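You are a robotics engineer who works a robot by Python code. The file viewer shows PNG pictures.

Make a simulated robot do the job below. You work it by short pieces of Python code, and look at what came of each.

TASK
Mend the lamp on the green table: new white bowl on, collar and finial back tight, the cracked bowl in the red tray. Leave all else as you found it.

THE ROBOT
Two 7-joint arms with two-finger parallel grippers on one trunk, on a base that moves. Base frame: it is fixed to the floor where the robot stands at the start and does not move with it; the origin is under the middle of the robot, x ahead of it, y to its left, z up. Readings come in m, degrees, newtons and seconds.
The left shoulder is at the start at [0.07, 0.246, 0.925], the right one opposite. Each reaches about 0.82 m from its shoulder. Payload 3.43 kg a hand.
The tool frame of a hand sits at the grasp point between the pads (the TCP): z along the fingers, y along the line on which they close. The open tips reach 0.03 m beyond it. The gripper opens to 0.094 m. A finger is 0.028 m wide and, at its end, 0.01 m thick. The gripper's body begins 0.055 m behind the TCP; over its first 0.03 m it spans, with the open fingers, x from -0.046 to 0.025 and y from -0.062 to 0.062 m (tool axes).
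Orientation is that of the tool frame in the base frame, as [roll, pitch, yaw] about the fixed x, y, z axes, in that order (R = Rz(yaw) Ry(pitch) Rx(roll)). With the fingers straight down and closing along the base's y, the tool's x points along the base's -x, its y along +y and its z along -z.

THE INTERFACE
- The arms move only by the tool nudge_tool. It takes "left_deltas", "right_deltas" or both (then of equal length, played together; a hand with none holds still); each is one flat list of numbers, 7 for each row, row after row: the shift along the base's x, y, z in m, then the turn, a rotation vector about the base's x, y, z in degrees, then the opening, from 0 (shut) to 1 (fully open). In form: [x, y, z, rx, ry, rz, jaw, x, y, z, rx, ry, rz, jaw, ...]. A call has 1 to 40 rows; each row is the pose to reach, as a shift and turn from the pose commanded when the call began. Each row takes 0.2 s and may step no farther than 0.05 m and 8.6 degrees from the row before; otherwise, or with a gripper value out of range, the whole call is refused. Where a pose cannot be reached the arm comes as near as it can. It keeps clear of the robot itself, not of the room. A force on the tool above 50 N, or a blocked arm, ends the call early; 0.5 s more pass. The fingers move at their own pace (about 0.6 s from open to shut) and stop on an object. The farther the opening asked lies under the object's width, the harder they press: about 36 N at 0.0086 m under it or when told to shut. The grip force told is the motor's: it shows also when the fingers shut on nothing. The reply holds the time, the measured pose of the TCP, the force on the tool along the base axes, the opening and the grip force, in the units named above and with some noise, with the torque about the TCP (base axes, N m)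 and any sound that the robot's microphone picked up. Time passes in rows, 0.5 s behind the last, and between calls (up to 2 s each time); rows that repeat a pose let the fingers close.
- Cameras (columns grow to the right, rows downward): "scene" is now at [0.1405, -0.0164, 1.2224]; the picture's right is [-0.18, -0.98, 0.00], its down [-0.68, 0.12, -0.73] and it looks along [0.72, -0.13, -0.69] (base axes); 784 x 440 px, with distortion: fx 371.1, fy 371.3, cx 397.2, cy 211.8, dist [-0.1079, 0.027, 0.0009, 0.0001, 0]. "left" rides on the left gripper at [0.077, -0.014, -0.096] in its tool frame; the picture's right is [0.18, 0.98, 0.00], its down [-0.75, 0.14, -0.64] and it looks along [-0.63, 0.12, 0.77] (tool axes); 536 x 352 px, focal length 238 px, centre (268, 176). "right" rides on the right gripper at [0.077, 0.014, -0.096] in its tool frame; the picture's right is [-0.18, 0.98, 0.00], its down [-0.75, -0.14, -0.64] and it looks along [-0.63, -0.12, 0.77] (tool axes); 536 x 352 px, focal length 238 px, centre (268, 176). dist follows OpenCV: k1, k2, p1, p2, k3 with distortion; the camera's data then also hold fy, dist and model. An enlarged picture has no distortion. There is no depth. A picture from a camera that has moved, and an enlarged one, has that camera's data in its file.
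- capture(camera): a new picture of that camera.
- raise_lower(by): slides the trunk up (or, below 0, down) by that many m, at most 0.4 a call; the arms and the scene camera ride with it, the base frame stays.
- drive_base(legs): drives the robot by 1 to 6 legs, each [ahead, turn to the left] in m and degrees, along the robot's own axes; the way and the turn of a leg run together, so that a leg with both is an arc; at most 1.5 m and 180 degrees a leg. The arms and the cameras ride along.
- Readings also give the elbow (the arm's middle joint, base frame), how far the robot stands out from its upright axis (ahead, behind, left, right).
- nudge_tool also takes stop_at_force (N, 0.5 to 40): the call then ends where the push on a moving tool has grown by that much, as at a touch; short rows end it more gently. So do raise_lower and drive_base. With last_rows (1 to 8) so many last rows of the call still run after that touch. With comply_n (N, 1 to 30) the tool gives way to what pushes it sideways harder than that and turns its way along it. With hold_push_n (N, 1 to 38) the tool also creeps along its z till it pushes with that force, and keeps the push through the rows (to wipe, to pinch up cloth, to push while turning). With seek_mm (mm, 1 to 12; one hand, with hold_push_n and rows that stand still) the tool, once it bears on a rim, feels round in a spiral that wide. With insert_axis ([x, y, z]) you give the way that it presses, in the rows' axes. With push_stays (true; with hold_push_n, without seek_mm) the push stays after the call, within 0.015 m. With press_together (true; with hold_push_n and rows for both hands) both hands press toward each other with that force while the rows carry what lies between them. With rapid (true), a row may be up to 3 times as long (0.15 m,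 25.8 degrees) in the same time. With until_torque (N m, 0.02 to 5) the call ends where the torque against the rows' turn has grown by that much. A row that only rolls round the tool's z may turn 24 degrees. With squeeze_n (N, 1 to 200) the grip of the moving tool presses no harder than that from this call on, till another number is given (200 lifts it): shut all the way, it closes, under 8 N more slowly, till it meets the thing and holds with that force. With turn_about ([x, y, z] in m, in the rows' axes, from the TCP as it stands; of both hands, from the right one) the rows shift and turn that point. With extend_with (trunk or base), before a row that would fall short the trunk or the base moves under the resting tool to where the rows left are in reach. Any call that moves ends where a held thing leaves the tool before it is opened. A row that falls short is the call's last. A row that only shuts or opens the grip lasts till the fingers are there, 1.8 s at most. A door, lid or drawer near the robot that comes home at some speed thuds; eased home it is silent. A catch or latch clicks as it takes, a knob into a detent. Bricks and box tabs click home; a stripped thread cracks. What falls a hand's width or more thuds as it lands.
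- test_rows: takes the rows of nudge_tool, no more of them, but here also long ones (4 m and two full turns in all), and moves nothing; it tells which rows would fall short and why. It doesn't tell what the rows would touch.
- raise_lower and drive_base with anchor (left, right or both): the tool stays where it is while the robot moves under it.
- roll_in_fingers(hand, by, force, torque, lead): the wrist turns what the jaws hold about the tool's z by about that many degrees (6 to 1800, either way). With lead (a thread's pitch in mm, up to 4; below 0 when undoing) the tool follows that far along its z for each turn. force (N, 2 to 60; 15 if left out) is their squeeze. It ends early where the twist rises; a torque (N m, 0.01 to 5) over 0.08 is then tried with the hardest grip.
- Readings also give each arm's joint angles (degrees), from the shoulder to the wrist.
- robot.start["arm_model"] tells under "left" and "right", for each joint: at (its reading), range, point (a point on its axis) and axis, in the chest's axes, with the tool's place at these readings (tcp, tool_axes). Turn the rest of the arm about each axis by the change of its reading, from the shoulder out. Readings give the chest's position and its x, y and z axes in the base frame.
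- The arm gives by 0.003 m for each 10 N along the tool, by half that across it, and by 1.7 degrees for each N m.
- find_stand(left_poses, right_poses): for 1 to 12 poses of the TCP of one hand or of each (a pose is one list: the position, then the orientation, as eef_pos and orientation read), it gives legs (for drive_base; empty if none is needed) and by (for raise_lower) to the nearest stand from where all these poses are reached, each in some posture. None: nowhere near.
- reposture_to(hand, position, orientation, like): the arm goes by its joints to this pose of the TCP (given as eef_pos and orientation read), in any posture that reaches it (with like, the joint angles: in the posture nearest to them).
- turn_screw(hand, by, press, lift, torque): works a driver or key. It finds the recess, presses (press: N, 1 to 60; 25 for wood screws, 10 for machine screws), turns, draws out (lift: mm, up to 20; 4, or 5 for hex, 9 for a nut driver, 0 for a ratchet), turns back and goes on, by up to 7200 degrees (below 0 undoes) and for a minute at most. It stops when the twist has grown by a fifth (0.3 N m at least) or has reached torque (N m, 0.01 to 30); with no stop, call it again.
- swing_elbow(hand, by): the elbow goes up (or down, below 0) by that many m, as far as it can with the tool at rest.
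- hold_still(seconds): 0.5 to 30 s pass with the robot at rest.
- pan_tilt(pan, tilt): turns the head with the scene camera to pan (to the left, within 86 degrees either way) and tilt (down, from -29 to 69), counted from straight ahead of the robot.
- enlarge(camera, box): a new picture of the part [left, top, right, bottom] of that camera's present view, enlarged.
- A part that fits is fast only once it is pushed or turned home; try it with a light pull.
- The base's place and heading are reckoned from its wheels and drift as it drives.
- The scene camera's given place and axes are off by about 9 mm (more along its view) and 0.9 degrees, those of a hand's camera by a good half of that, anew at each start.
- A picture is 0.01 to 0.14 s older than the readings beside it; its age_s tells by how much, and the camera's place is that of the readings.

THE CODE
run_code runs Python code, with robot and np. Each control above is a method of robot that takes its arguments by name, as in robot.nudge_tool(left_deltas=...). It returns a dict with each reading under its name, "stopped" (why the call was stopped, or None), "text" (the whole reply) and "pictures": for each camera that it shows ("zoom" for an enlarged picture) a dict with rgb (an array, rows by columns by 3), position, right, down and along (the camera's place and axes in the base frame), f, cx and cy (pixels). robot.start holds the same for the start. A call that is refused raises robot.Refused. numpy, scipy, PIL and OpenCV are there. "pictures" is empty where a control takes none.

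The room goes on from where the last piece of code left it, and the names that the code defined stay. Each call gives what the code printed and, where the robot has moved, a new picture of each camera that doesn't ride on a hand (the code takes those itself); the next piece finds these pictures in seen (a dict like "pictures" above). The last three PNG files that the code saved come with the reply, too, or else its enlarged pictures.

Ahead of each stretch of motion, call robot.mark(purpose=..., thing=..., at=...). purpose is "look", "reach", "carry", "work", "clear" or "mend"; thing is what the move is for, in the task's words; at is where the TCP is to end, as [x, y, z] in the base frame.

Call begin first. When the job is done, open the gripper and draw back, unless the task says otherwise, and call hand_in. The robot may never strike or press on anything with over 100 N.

Request:
begin()

```text
The code runs in /workdir/runs/start0.
time_s: 0.0
left_eef_pos: [0.3299, 0.1413, 1.091]
left_orientation: [-180.0, -0.1, -180.0]
left_contact_force: [-0.2, -0.3, -0.2]
left_wrist_torque: [0.01, 0.02, -0.05]
left_gripper_width: 0.094
left_finger_force: 0.1
left_joint angles: [157.6, 38.5, 73.4, 98.5, 91.3, 140.8, -172.5]
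left_elbow: [0.1725, 0.4029, 1.1475]
right_eef_pos: [0.3741, -0.198, 1.092]
right_orientation: [179.9, 0.2, -180.0]
right_contact_force: [0.1, 0.1, -0.3]
right_wrist_torque: [-0.02, 0.04, 0.0]
right_gripper_width: 0.094
right_finger_force: 0.0
right_joint angles: [169.6, 36.6, 49.9, 93.8, 17.7, -134.8, 92.9]
right_elbow: [0.1332, -0.4009, 1.1649]
trunk travel left (down, up): [-0.505, 0.335]
robot x, y, heading: [0.0017, -0.0022, 0.1]
stands out: [0.428, 0.272, 0.478, 0.481]
chest position: [-0.0005, 0.0006, 0.9253]
chest axes: [[1.0, 0.0, -0.0001], [0.0, 1.0, 0.0], [0.0001, 0.0, 1.0]]
head pan, tilt: [-10.2, 43.3]
at 0 s; pictures: scene
```

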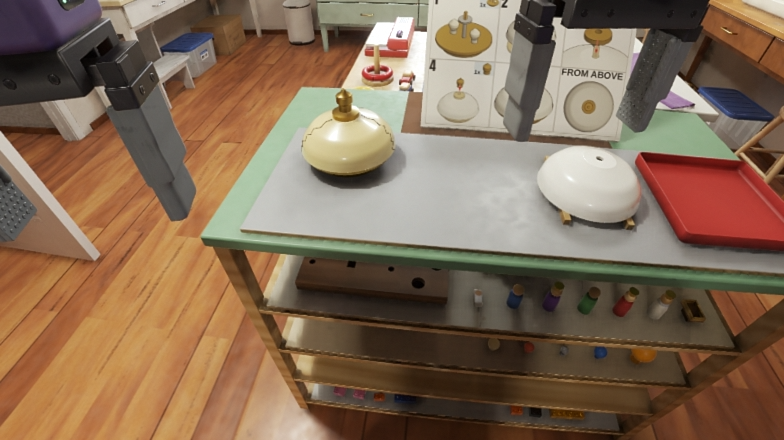

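```python
from PIL import Image
import json
print(robot.start.keys())
print(robot.start['arm_model'])
def sv(p,name):
    Image.fromarray(p['rgb']).save(name)
r=robot.enlarge(camera='scene',box=[280,70,420,190]); sv(r['pictures']['zoom'],'a.png'); print({k:v for k,v in r['pictures']['zoom'].items() if k!='rgb'}, r['pictures']['zoom']['rgb'].shape)
r=robot.enlarge(camera='scene',box=[410,0,650,150]); sv(r['pictures']['zoom'],'b.png')
r=robot.enlarge(camera='scene',box=[520,130,680,240]); sv(r['pictures']['zoom'],'c.png')
```

```text
dict_keys(['stopped', 'text', 'time_s', 'left_eef_pos', 'left_orientation', 'left_contact_force', 'left_wrist_torque', 'left_gripper_width', 'left_finger_force', 'left_joint angles', 'left_elbow', 'right_eef_pos', 'right_orientation', 'right_contact_force', 'right_wrist_torque', 'right_gripper_width', 'right_finger_force', 'right_joint angles', 'right_elbow', 'trunk travel left (down, up)', 'robot x, y, heading', 'stands out', 'chest position', 'chest axes', 'head pan, tilt', 'pictures', 'arm_model'])
{'left': {'at': [157.59, 38.52, 73.36, 98.51, 91.33, 140.75, -172.46], 'range': [[-66.0, 170.0], [-23.0, 147.0], [-147.0, 147.0], [2.0, 144.0], [-164.0, 164.0], [-164.0, 164.0], [-172.0, 172.0]], 'point': [[0.0699, 0.1771, 0.0001], [0.0699, 0.2463, 0.0001], [0.0958, 0.3004, 0.0629], [0.1708, 0.4044, 0.2226], [0.2291, 0.3301, 0.2812], [0.3298, 0.1406, 0.3564], [0.3298, 0.1405, 0.3014]], 'axis': [[0.0, -1.0, 0.0], [-0.9245, 0.0, 0.3811], [-0.2982, -0.6228, -0.7233], [0.8179, 0.224, -0.53], [-0.4425, 0.8336, -0.3306], [0.1134, 0.8586, 0.5], [0.0001, 0.0002, 1.0]], 'slides': [False, False, False, False, False, False, False], 'tcp': [0.3298, 0.1405, 0.1664], 'tool_axes': [[-1.0, -0.0003, 0.0001], [-0.0003, 1.0, -0.0002], [-0.0001, -0.0002, -1.0]]}, 'right':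 {'at': [169.6, 36.58, 49.93, 93.81, 17.72, -134.75, 92.91], 'range': [[-66.0, 170.0], [-23.0, 147.0], [-147.0, 147.0], [2.0, 144.0], [-164.0, 164.0], [-164.0, 164.0], [-172.0, 172.0]], 'point': [[0.0699, -0.1771, 0.0001], [0.0699, -0.2463, 0.0001], [0.0825, -0.298, 0.0687], [0.1331, -0.4006, 0.2386], [0.2142, -0.3472, 0.2925], [0.3743, -0.1987, 0.3561], [0.3744, -0.1987, 0.3011]], 'axis': [[0.0, -1.0, 0.0], [0.9836, 0.0, -0.1804], [0.1449, -0.596, 0.7898], [-0.6835, 0.5169, 0.5154], [0.7042, 0.6527, 0.2793], [0.8654, 0.0461, -0.499], [0.0013, 0.001, -1.0]], 'slides': [False, False, False, False, False, False, False], 'tcp': [0.3746, -0.1985, 0.1661], 'tool_axes': [[-1.0, -0.0019, -0.0013], [-0.0019, 1.0, 0.001], [0.0013, 0.001, -1.0]]}}
{'position': array([ 0.1405, -0.0164,  1.2224]), 'right': array([-0.1778, -0.9841,  0.    ]), 'down': array([-0.6754,  0.122 , -0.7272]), 'along': array([ 0.7157, -0.1293, -0.6864]), 'f': 1328.1, 'cx': 566.0, 'cy': 521.4, 'age_s': 0.043} (443, 784, 3)
at 0 s; pictures: a.png, b.png, c.png
```

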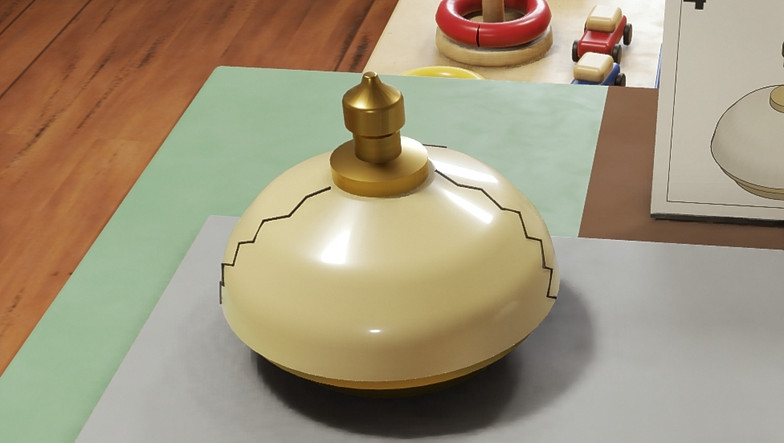

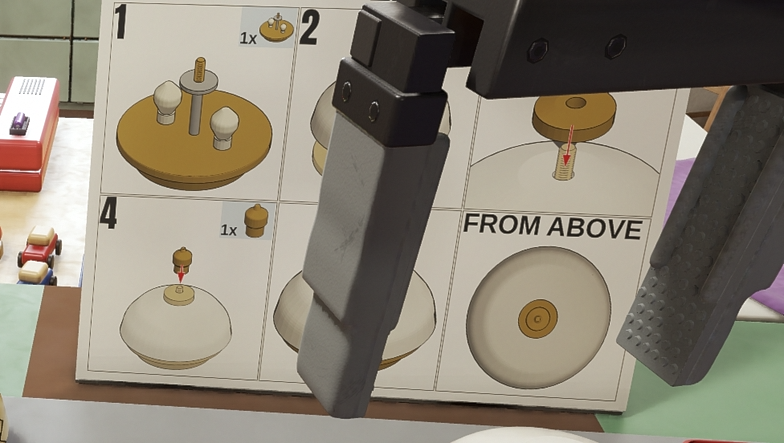

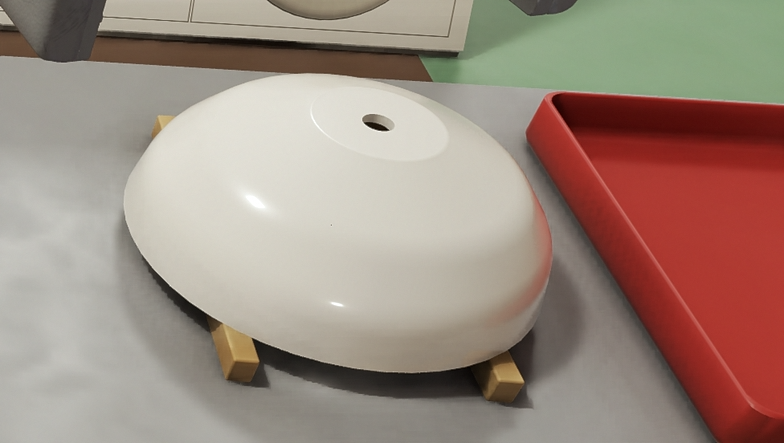

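```python
P0={}
for c in ['scene','left','right']:
    r=robot.capture(camera=c); P0[c]=r['pictures'][c]; print(c,{k:v for k,v in P0[c].items() if k!='rgb'})
    if c!='scene':
        Image.fromarray(P0[c]['rgb']).resize((1072,704),Image.LANCZOS).save(c+'0.png')
Image.fromarray(P0['scene']['rgb']).resize((1568,880),Image.LANCZOS).save('scene0.png')
```

```text
scene {'position': array([ 0.1405, -0.0164,  1.2224]), 'right': array([-0.1778, -0.9841,  0.    ]), 'down': array([-0.6754,  0.122 , -0.7272]), 'along': array([ 0.7157, -0.1293, -0.6864]), 'f': 371.1, 'cx': 397.2, 'cy': 211.8, 'fy': 371.3, 'dist': array([-1.079e-01,  2.700e-02,  9.000e-04,  1.000e-04,  0.000e+00]), 'model': 'radial', 'age_s': 0.043}
left {'position': array([0.2537, 0.1266, 1.1876]), 'right': array([-0.1848,  0.9827,  0.0016]), 'down': array([0.7546, 0.1408, 0.6409]), 'along': array([ 0.6296,  0.1197, -0.7677]), 'f': 237.5, 'cx': 268.0, 'cy': 176.0, 'age_s': 0.026}
right {'position': array([ 0.2976, -0.1848,  1.1861]), 'right': array([ 1.804e-01,  9.836e-01, -2.000e-04]), 'down': array([ 0.7537, -0.1382,  0.6425]), 'along': array([ 0.6319, -0.1161, -0.7663]), 'f': 237.5, 'cx': 268.0, 'cy': 176.0, 'age_s': 0.054}
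at 0 s; pictures: left0.png, right0.png, scene0.png
```

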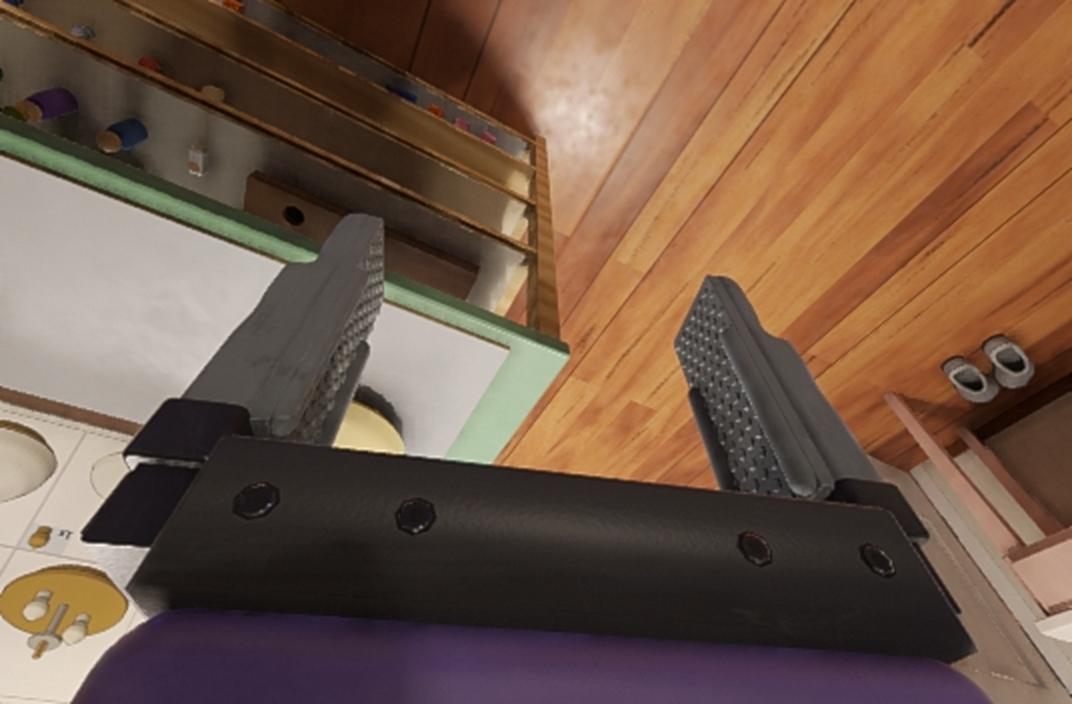

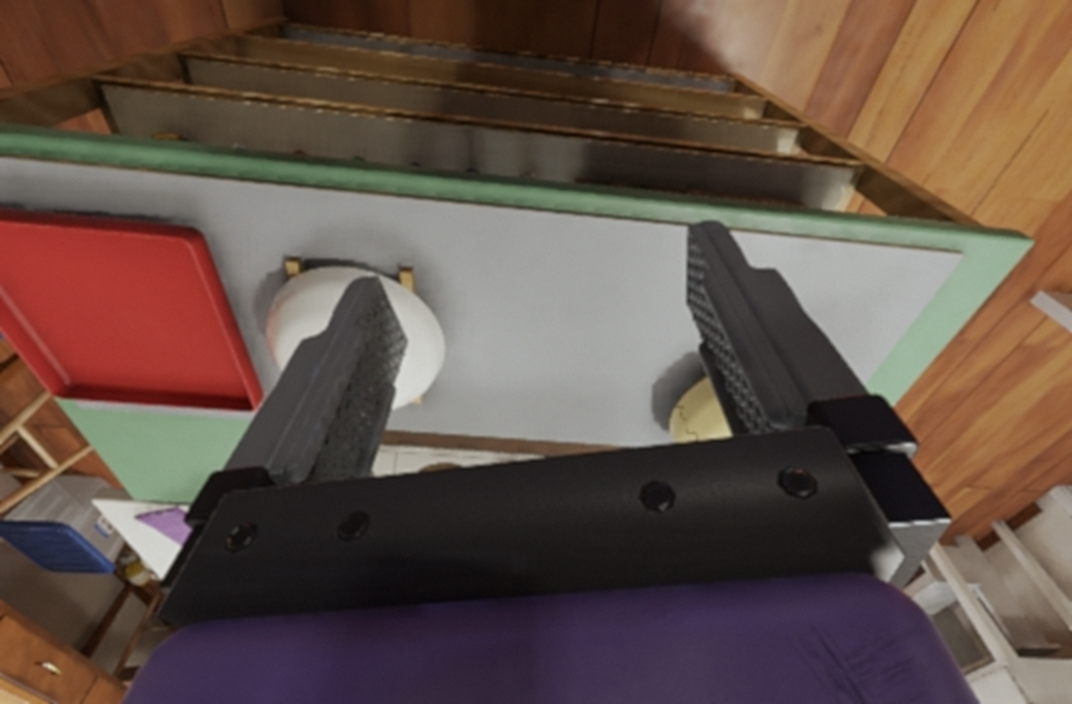

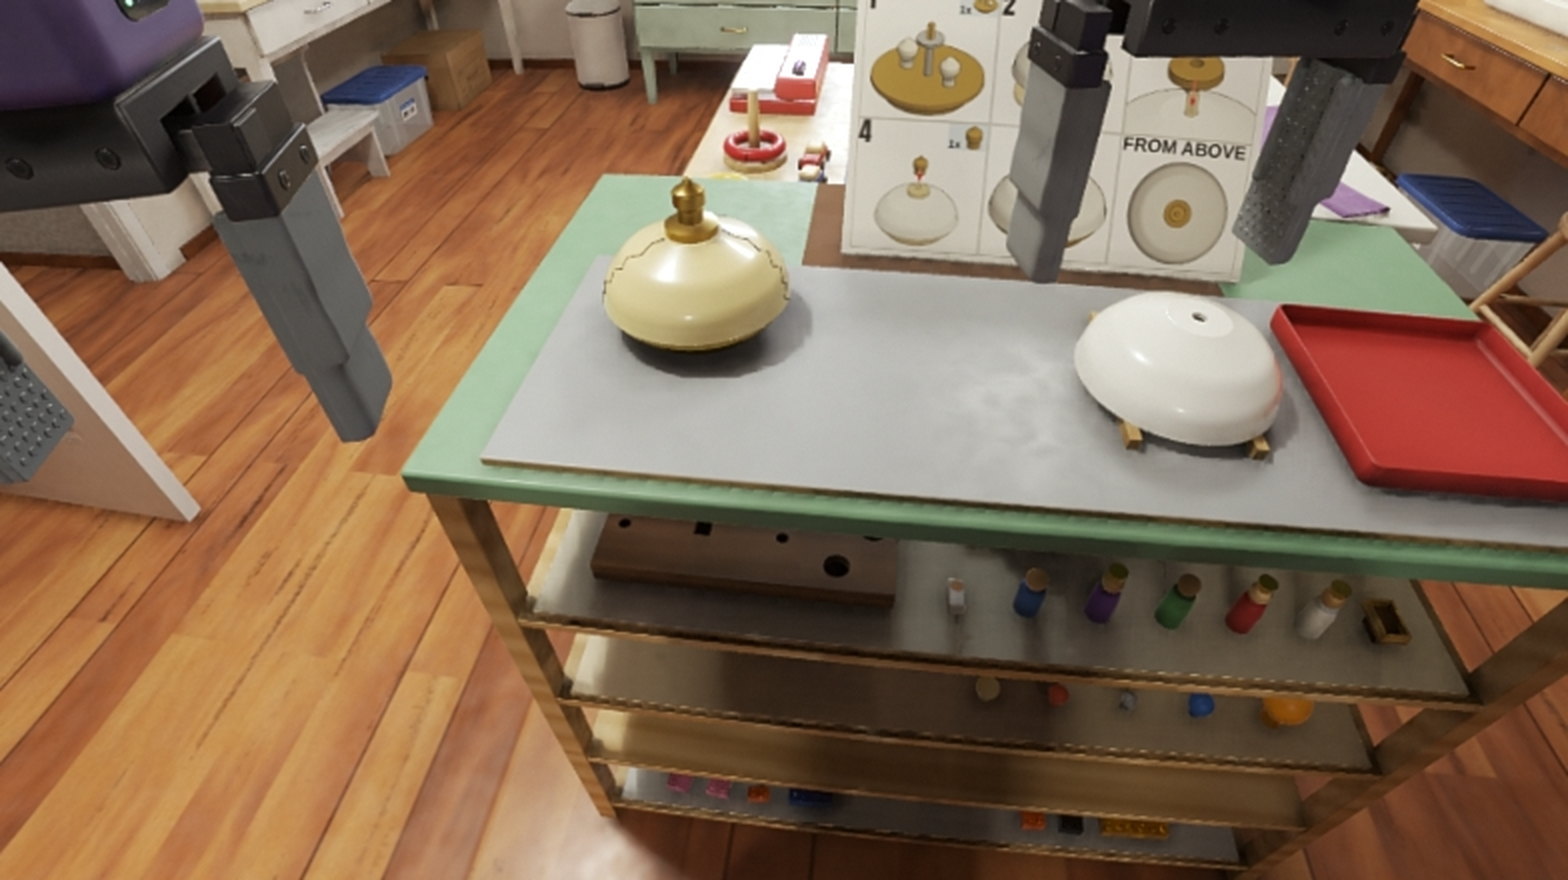

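```python
import cv2
from scipy.spatial.transform import Rotation as Rot
from scipy.optimize import least_squares
np.set_printoptions(precision=4,suppress=True,linewidth=150)
def ray(p,u,v):
    if 'dist' in p and p.get('dist') is not None:
        K=np.array([[p['f'],0,p['cx']],[0,p.get('fy',p['f']),p['cy']],[0,0,1.]])
        x,y=cv2.undistortPointsIter(np.array([[[u,v]]],float),K,np.array(p['dist'],float),None,None,(3,100,1e-9))[0,0]
    else:
        x=(u-p['cx'])/p['f']; y=(v-p['cy'])/p['f']
    d=np.array(p['along'])+x*np.array(p['right'])+y*np.array(p['down'])
    return np.array(p['position']),d/np.linalg.norm(d)
def proj(p,X):
    X=np.atleast_2d(X)-np.array(p['position'])
    z=X@np.array(p['along']); x=X@np.array(p['right'])/z; y=X@np.array(p['down'])/z
    if 'dist' in p and p.get('dist') is not None:
        k1,k2,p1,p2,k3=p['dist']; r2=x*x+y*y; s=1+k1*r2+k2*r2**2+k3*r2**3
        x,y=x*s+2*p1*x*y+p2*(r2+2*x*x), y*s+p1*(r2+2*y*y)+2*p2*x*y
    return np.stack([p['cx']+p['f']*x,p['cy']+p.get('fy',p['f'])*y],-1)
def tri(rs):
    A=np.zeros((3,3));b=np.zeros(3)
    for o,d in rs:
        M=np.eye(3)-np.outer(d,d);A+=M;b+=M@o
    X=np.linalg.solve(A,b)
    return X,np.array([np.linalg.norm(np.cross(X-o,d)) for o,d in rs])
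def onz(p,u,v,z):
    o,d=ray(p,u,v); return o+d*(z-o[2])/d[2]
S,L,R_=P0['scene'],P0['left'],P0['right']
h=lambda p,u,v: ray(p,u/2,v/2)
print(tri([h(S,483,457),h(L,510,347),h(R_,962,253)]))
print(tri([h(L,510,347),h(R_,962,253)]))
print(tri([h(S,402,474),h(L,570,353),h(R_,1033,240)]))
print(tri([h(L,570,353),h(R_,1033,240)]))
print(tri([h(S,1132,437),h(R_,406,270)]))
print(tri([h(S,1260,447),h(R_,293,261)]))
print(tri([h(S,1281,305),h(R_,257,410)]))
```

```text
(array([0.5715, 0.1557, 0.8044]), array([0.0077, 0.005 , 0.0037]))
(array([0.573 , 0.1592, 0.7964]), array([0.0001, 0.0001]))
(array([0.5755, 0.2228, 0.7944]), array([0.0066, 0.0041, 0.0035]))
(array([0.5769, 0.2261, 0.7871]), array([0.0001, 0.0001]))
(array([ 0.4666, -0.3216,  0.8562]), array([0.0015, 0.0015]))
(array([ 0.4398, -0.4069,  0.8584]), array([0.0049, 0.0049]))
(array([ 0.5474, -0.4823,  0.902 ]), array([0.0067, 0.0067]))
at 0 s; pictures: none, as the robot has not moved
```

```python
for z in [0.80]:
    for n,(u,v) in dict(bnl=(483,457),bfl=(598,257),bnr=(1567,541),lampbase_front=(697,352),bar1=(1132,448),bar2=(1258,458),tray_nl=(1360,485),tray_nr=(1567,500),tray_fl=(1272,328),card_l=(841,254),card_r=(1240,282),tab_fl=(604,175),tab_fr=(1400,225)).items():
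        print(n,onz(S,u/2,v/2,z))
    for n,(u,v) in dict(bnl=(962,253),bnr=(0,157),bar1=(406,268),bar2=(293,259),tray_nl=(200,228),card=(500,448)).items():
        print('R',n,onz(R_,u/2,v/2,z))
    print('L',onz(L,510/2,347/2,z),onz(L,0,154/2,z))
r=robot.enlarge(camera='scene',box=[280,80,410,153]); Z1=r['pictures']['zoom']; Image.fromarray(Z1['rgb']).resize((1568,2*Z1['rgb'].shape[0]),Image.LANCZOS).save('a.png')
r=robot.enlarge(camera='scene',box=[285,115,415,188]); Z2=r['pictures']['zoom']; Image.fromarray(Z2['rgb']).resize((1568,2*Z2['rgb'].shape[0]),Image.LANCZOS).save('b.png')
print(Z1['f'],Z1['rgb'].shape)
r=robot.enlarge(camera='left',box=[0,190,110,352]); sv(r['pictures']['zoom'],'c.png')
```

```text
bnl [0.5871 0.158  0.8   ]
bfl [0.8841 0.0703 0.8   ]
bnr [ 0.3452 -0.6617  0.8   ]
lampbase_front [ 0.6921 -0.0243  0.8   ]
bar1 [ 0.5033 -0.3629  0.8   ]
bar2 [ 0.4729 -0.464   0.8   ]
tray_nl [ 0.4293 -0.5323  0.8   ]
tray_nr [ 0.3798 -0.7027  0.8   ]
tray_fl [ 0.6342 -0.5974  0.8   ]
card_l [ 0.84  -0.195  0.8  ]
card_r [ 0.7171 -0.6173  0.8   ]
tab_fl [1.0983 0.0671 0.8   ]
tab_fr [ 0.8102 -0.9312  0.8   ]
R bnl [0.5706 0.156  0.8   ]
R bnr [ 0.3422 -0.6232  0.8   ]
R bar1 [ 0.4947 -0.3431  0.8   ]
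R bar2 [ 0.4673 -0.4411  0.8   ]
R tray_nl [ 0.4247 -0.5055  0.8   ]
R card [ 0.7651 -0.3174  0.8   ]
L [0.5699 0.1588 0.8   ] [ 0.4495 -0.2652  0.8   ]
2159.7 (443, 784, 3)
at 0 s; pictures: a.png, b.png, c.png
```

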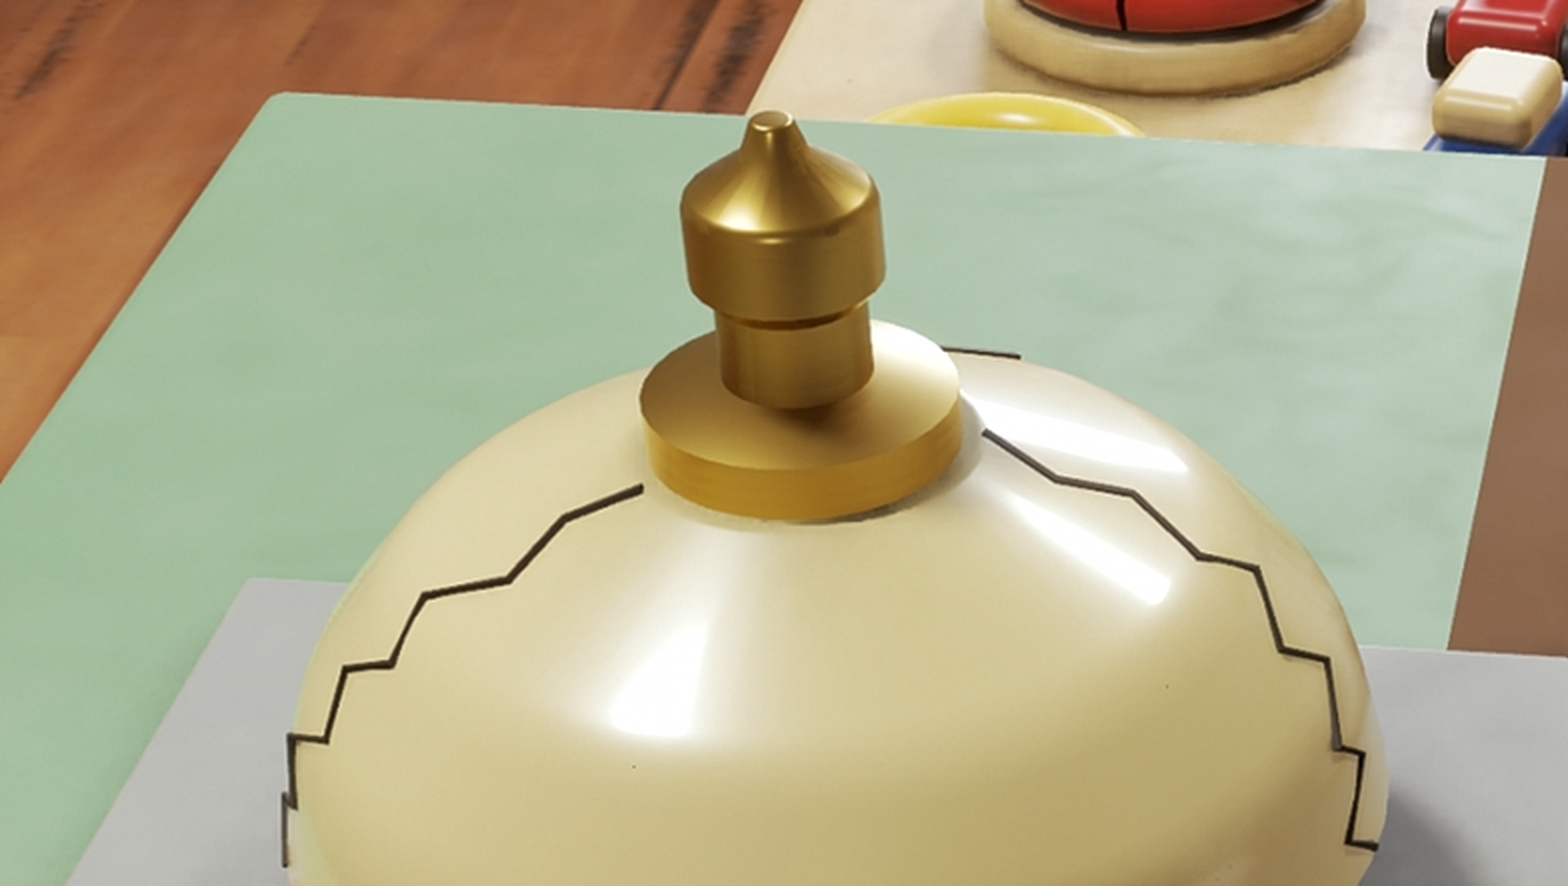

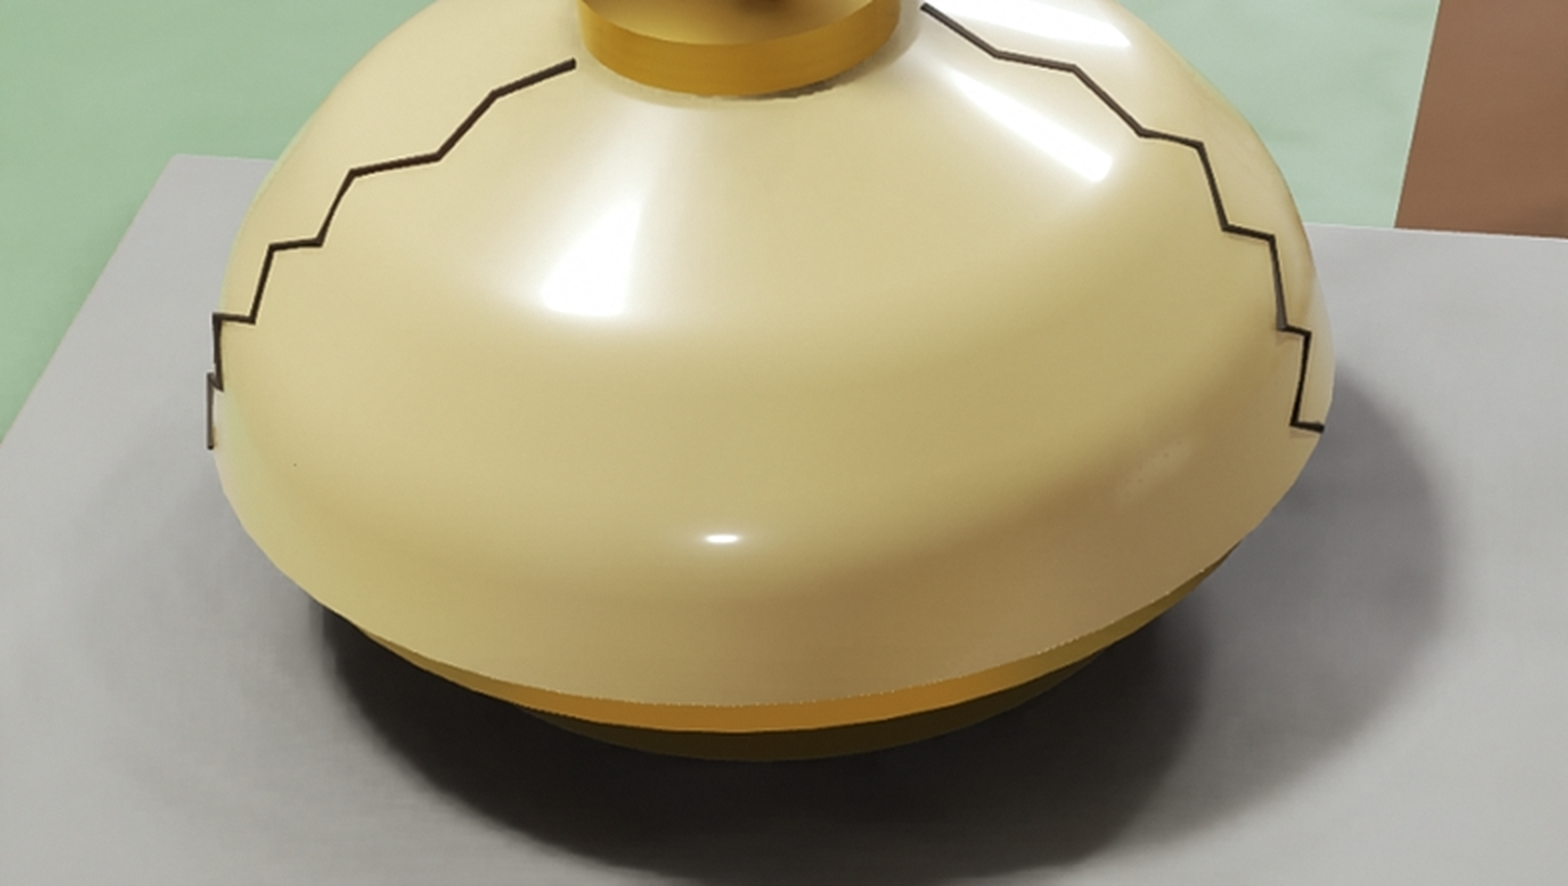

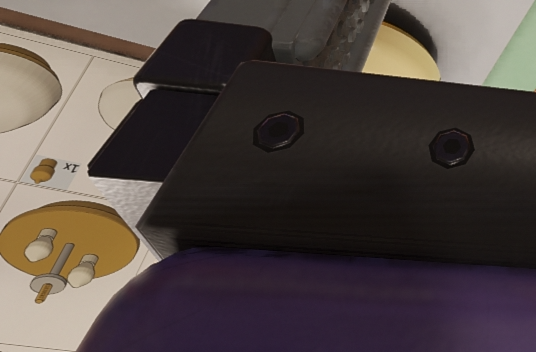

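```python
def zoom(cam,box,name=None,s=2):
    r=robot.enlarge(camera=cam,box=[int(b) for b in box]); z=r['pictures']['zoom']
    if name:
        im=Image.fromarray(z['rgb']); im.resize((im.width*s,im.height*s),Image.LANCZOS).save(name)
    return z
ZA=zoom('scene',[490,60,670,160],'a.png')
ZB=zoom('scene',[0,130,220,254],'b.png')
ZC=zoom('scene',[500,0,720,124],'c.png')
```

```text
at 0 s; pictures: a.png, b.png, c.png
```

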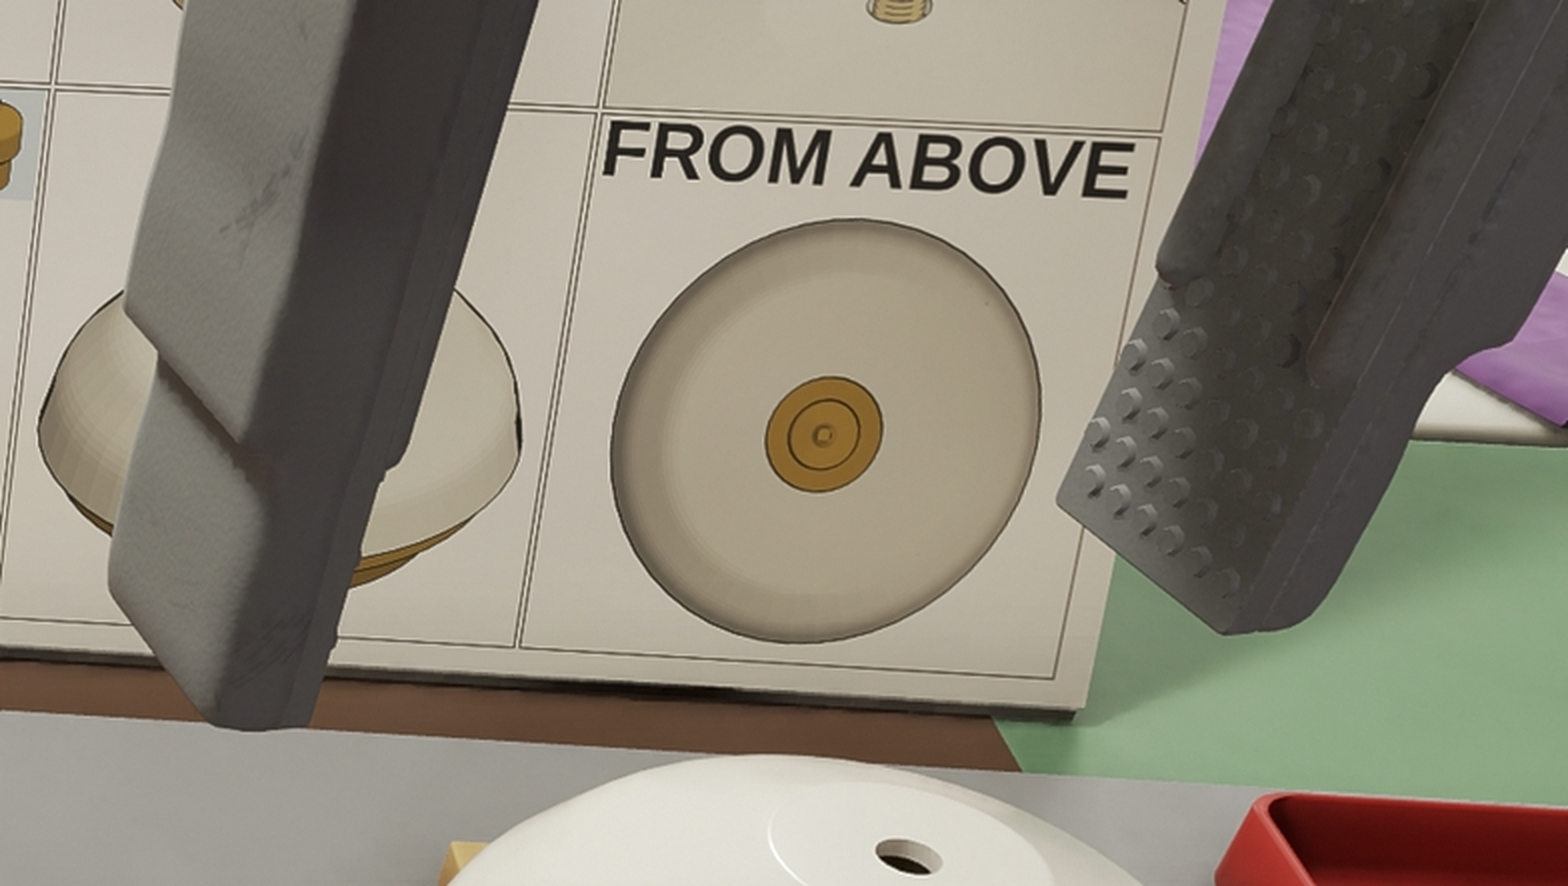

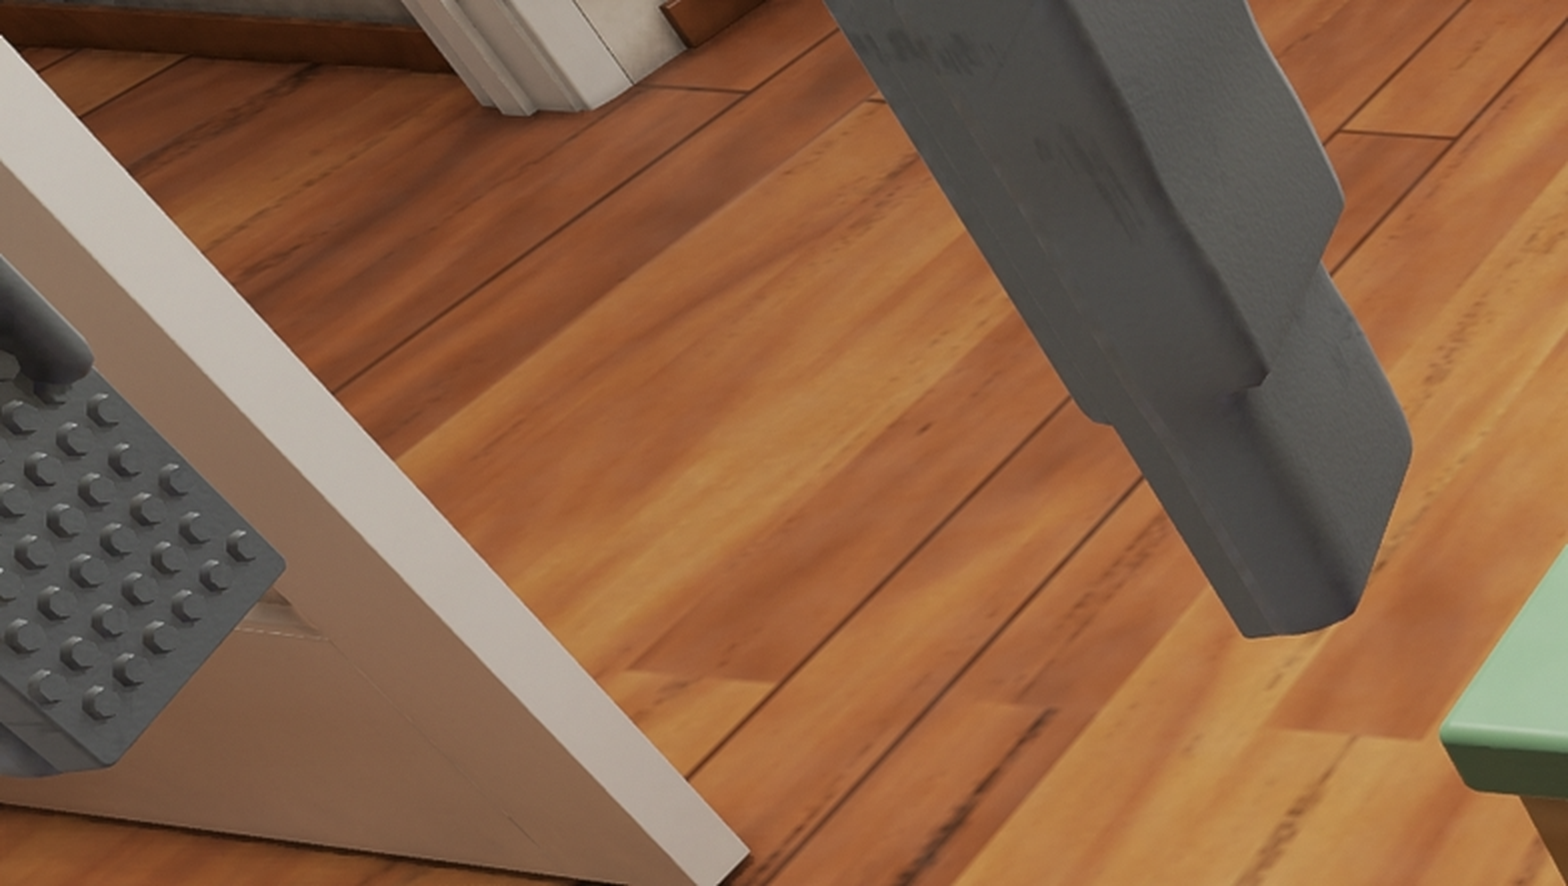

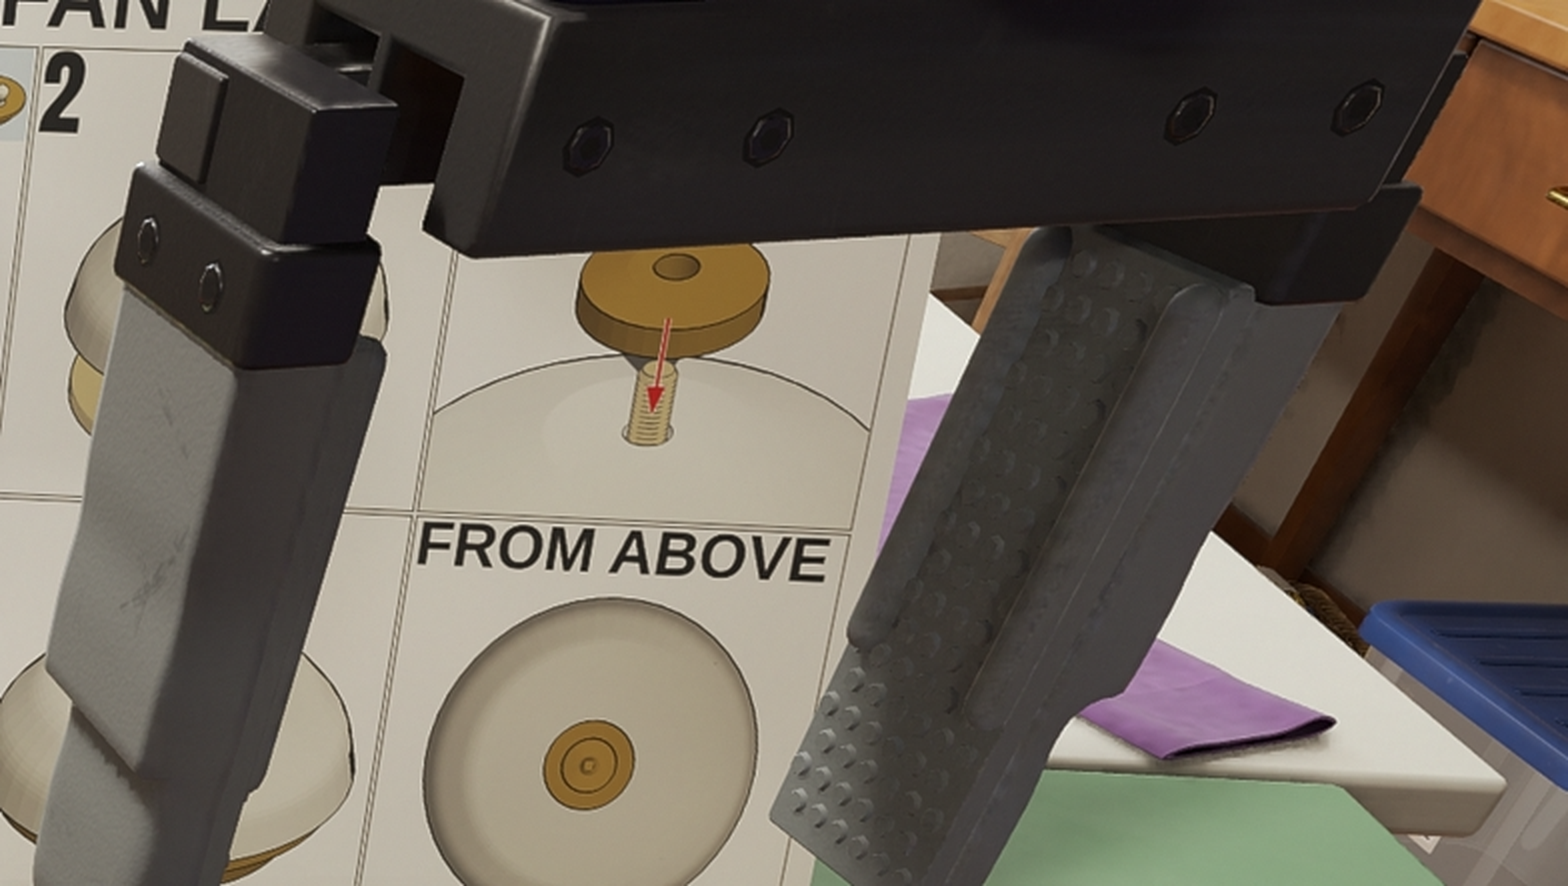

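```python
ZL=zoom('left',[100,90,460,326],'a.png',3)
ZR=zoom('right',[90,80,450,316],'b.png',3)
ZD=zoom('scene',[0,20,180,121],'c.png')
for z in (ZL,ZR): print(z['f'],z['cx'],z['cy'],z['rgb'].shape)
```

```text
353.6 250.1 128.4 (352, 536, 3)
353.6 265.0 143.2 (352, 536, 3)
at 0 s; pictures: a.png, b.png, c.png
```

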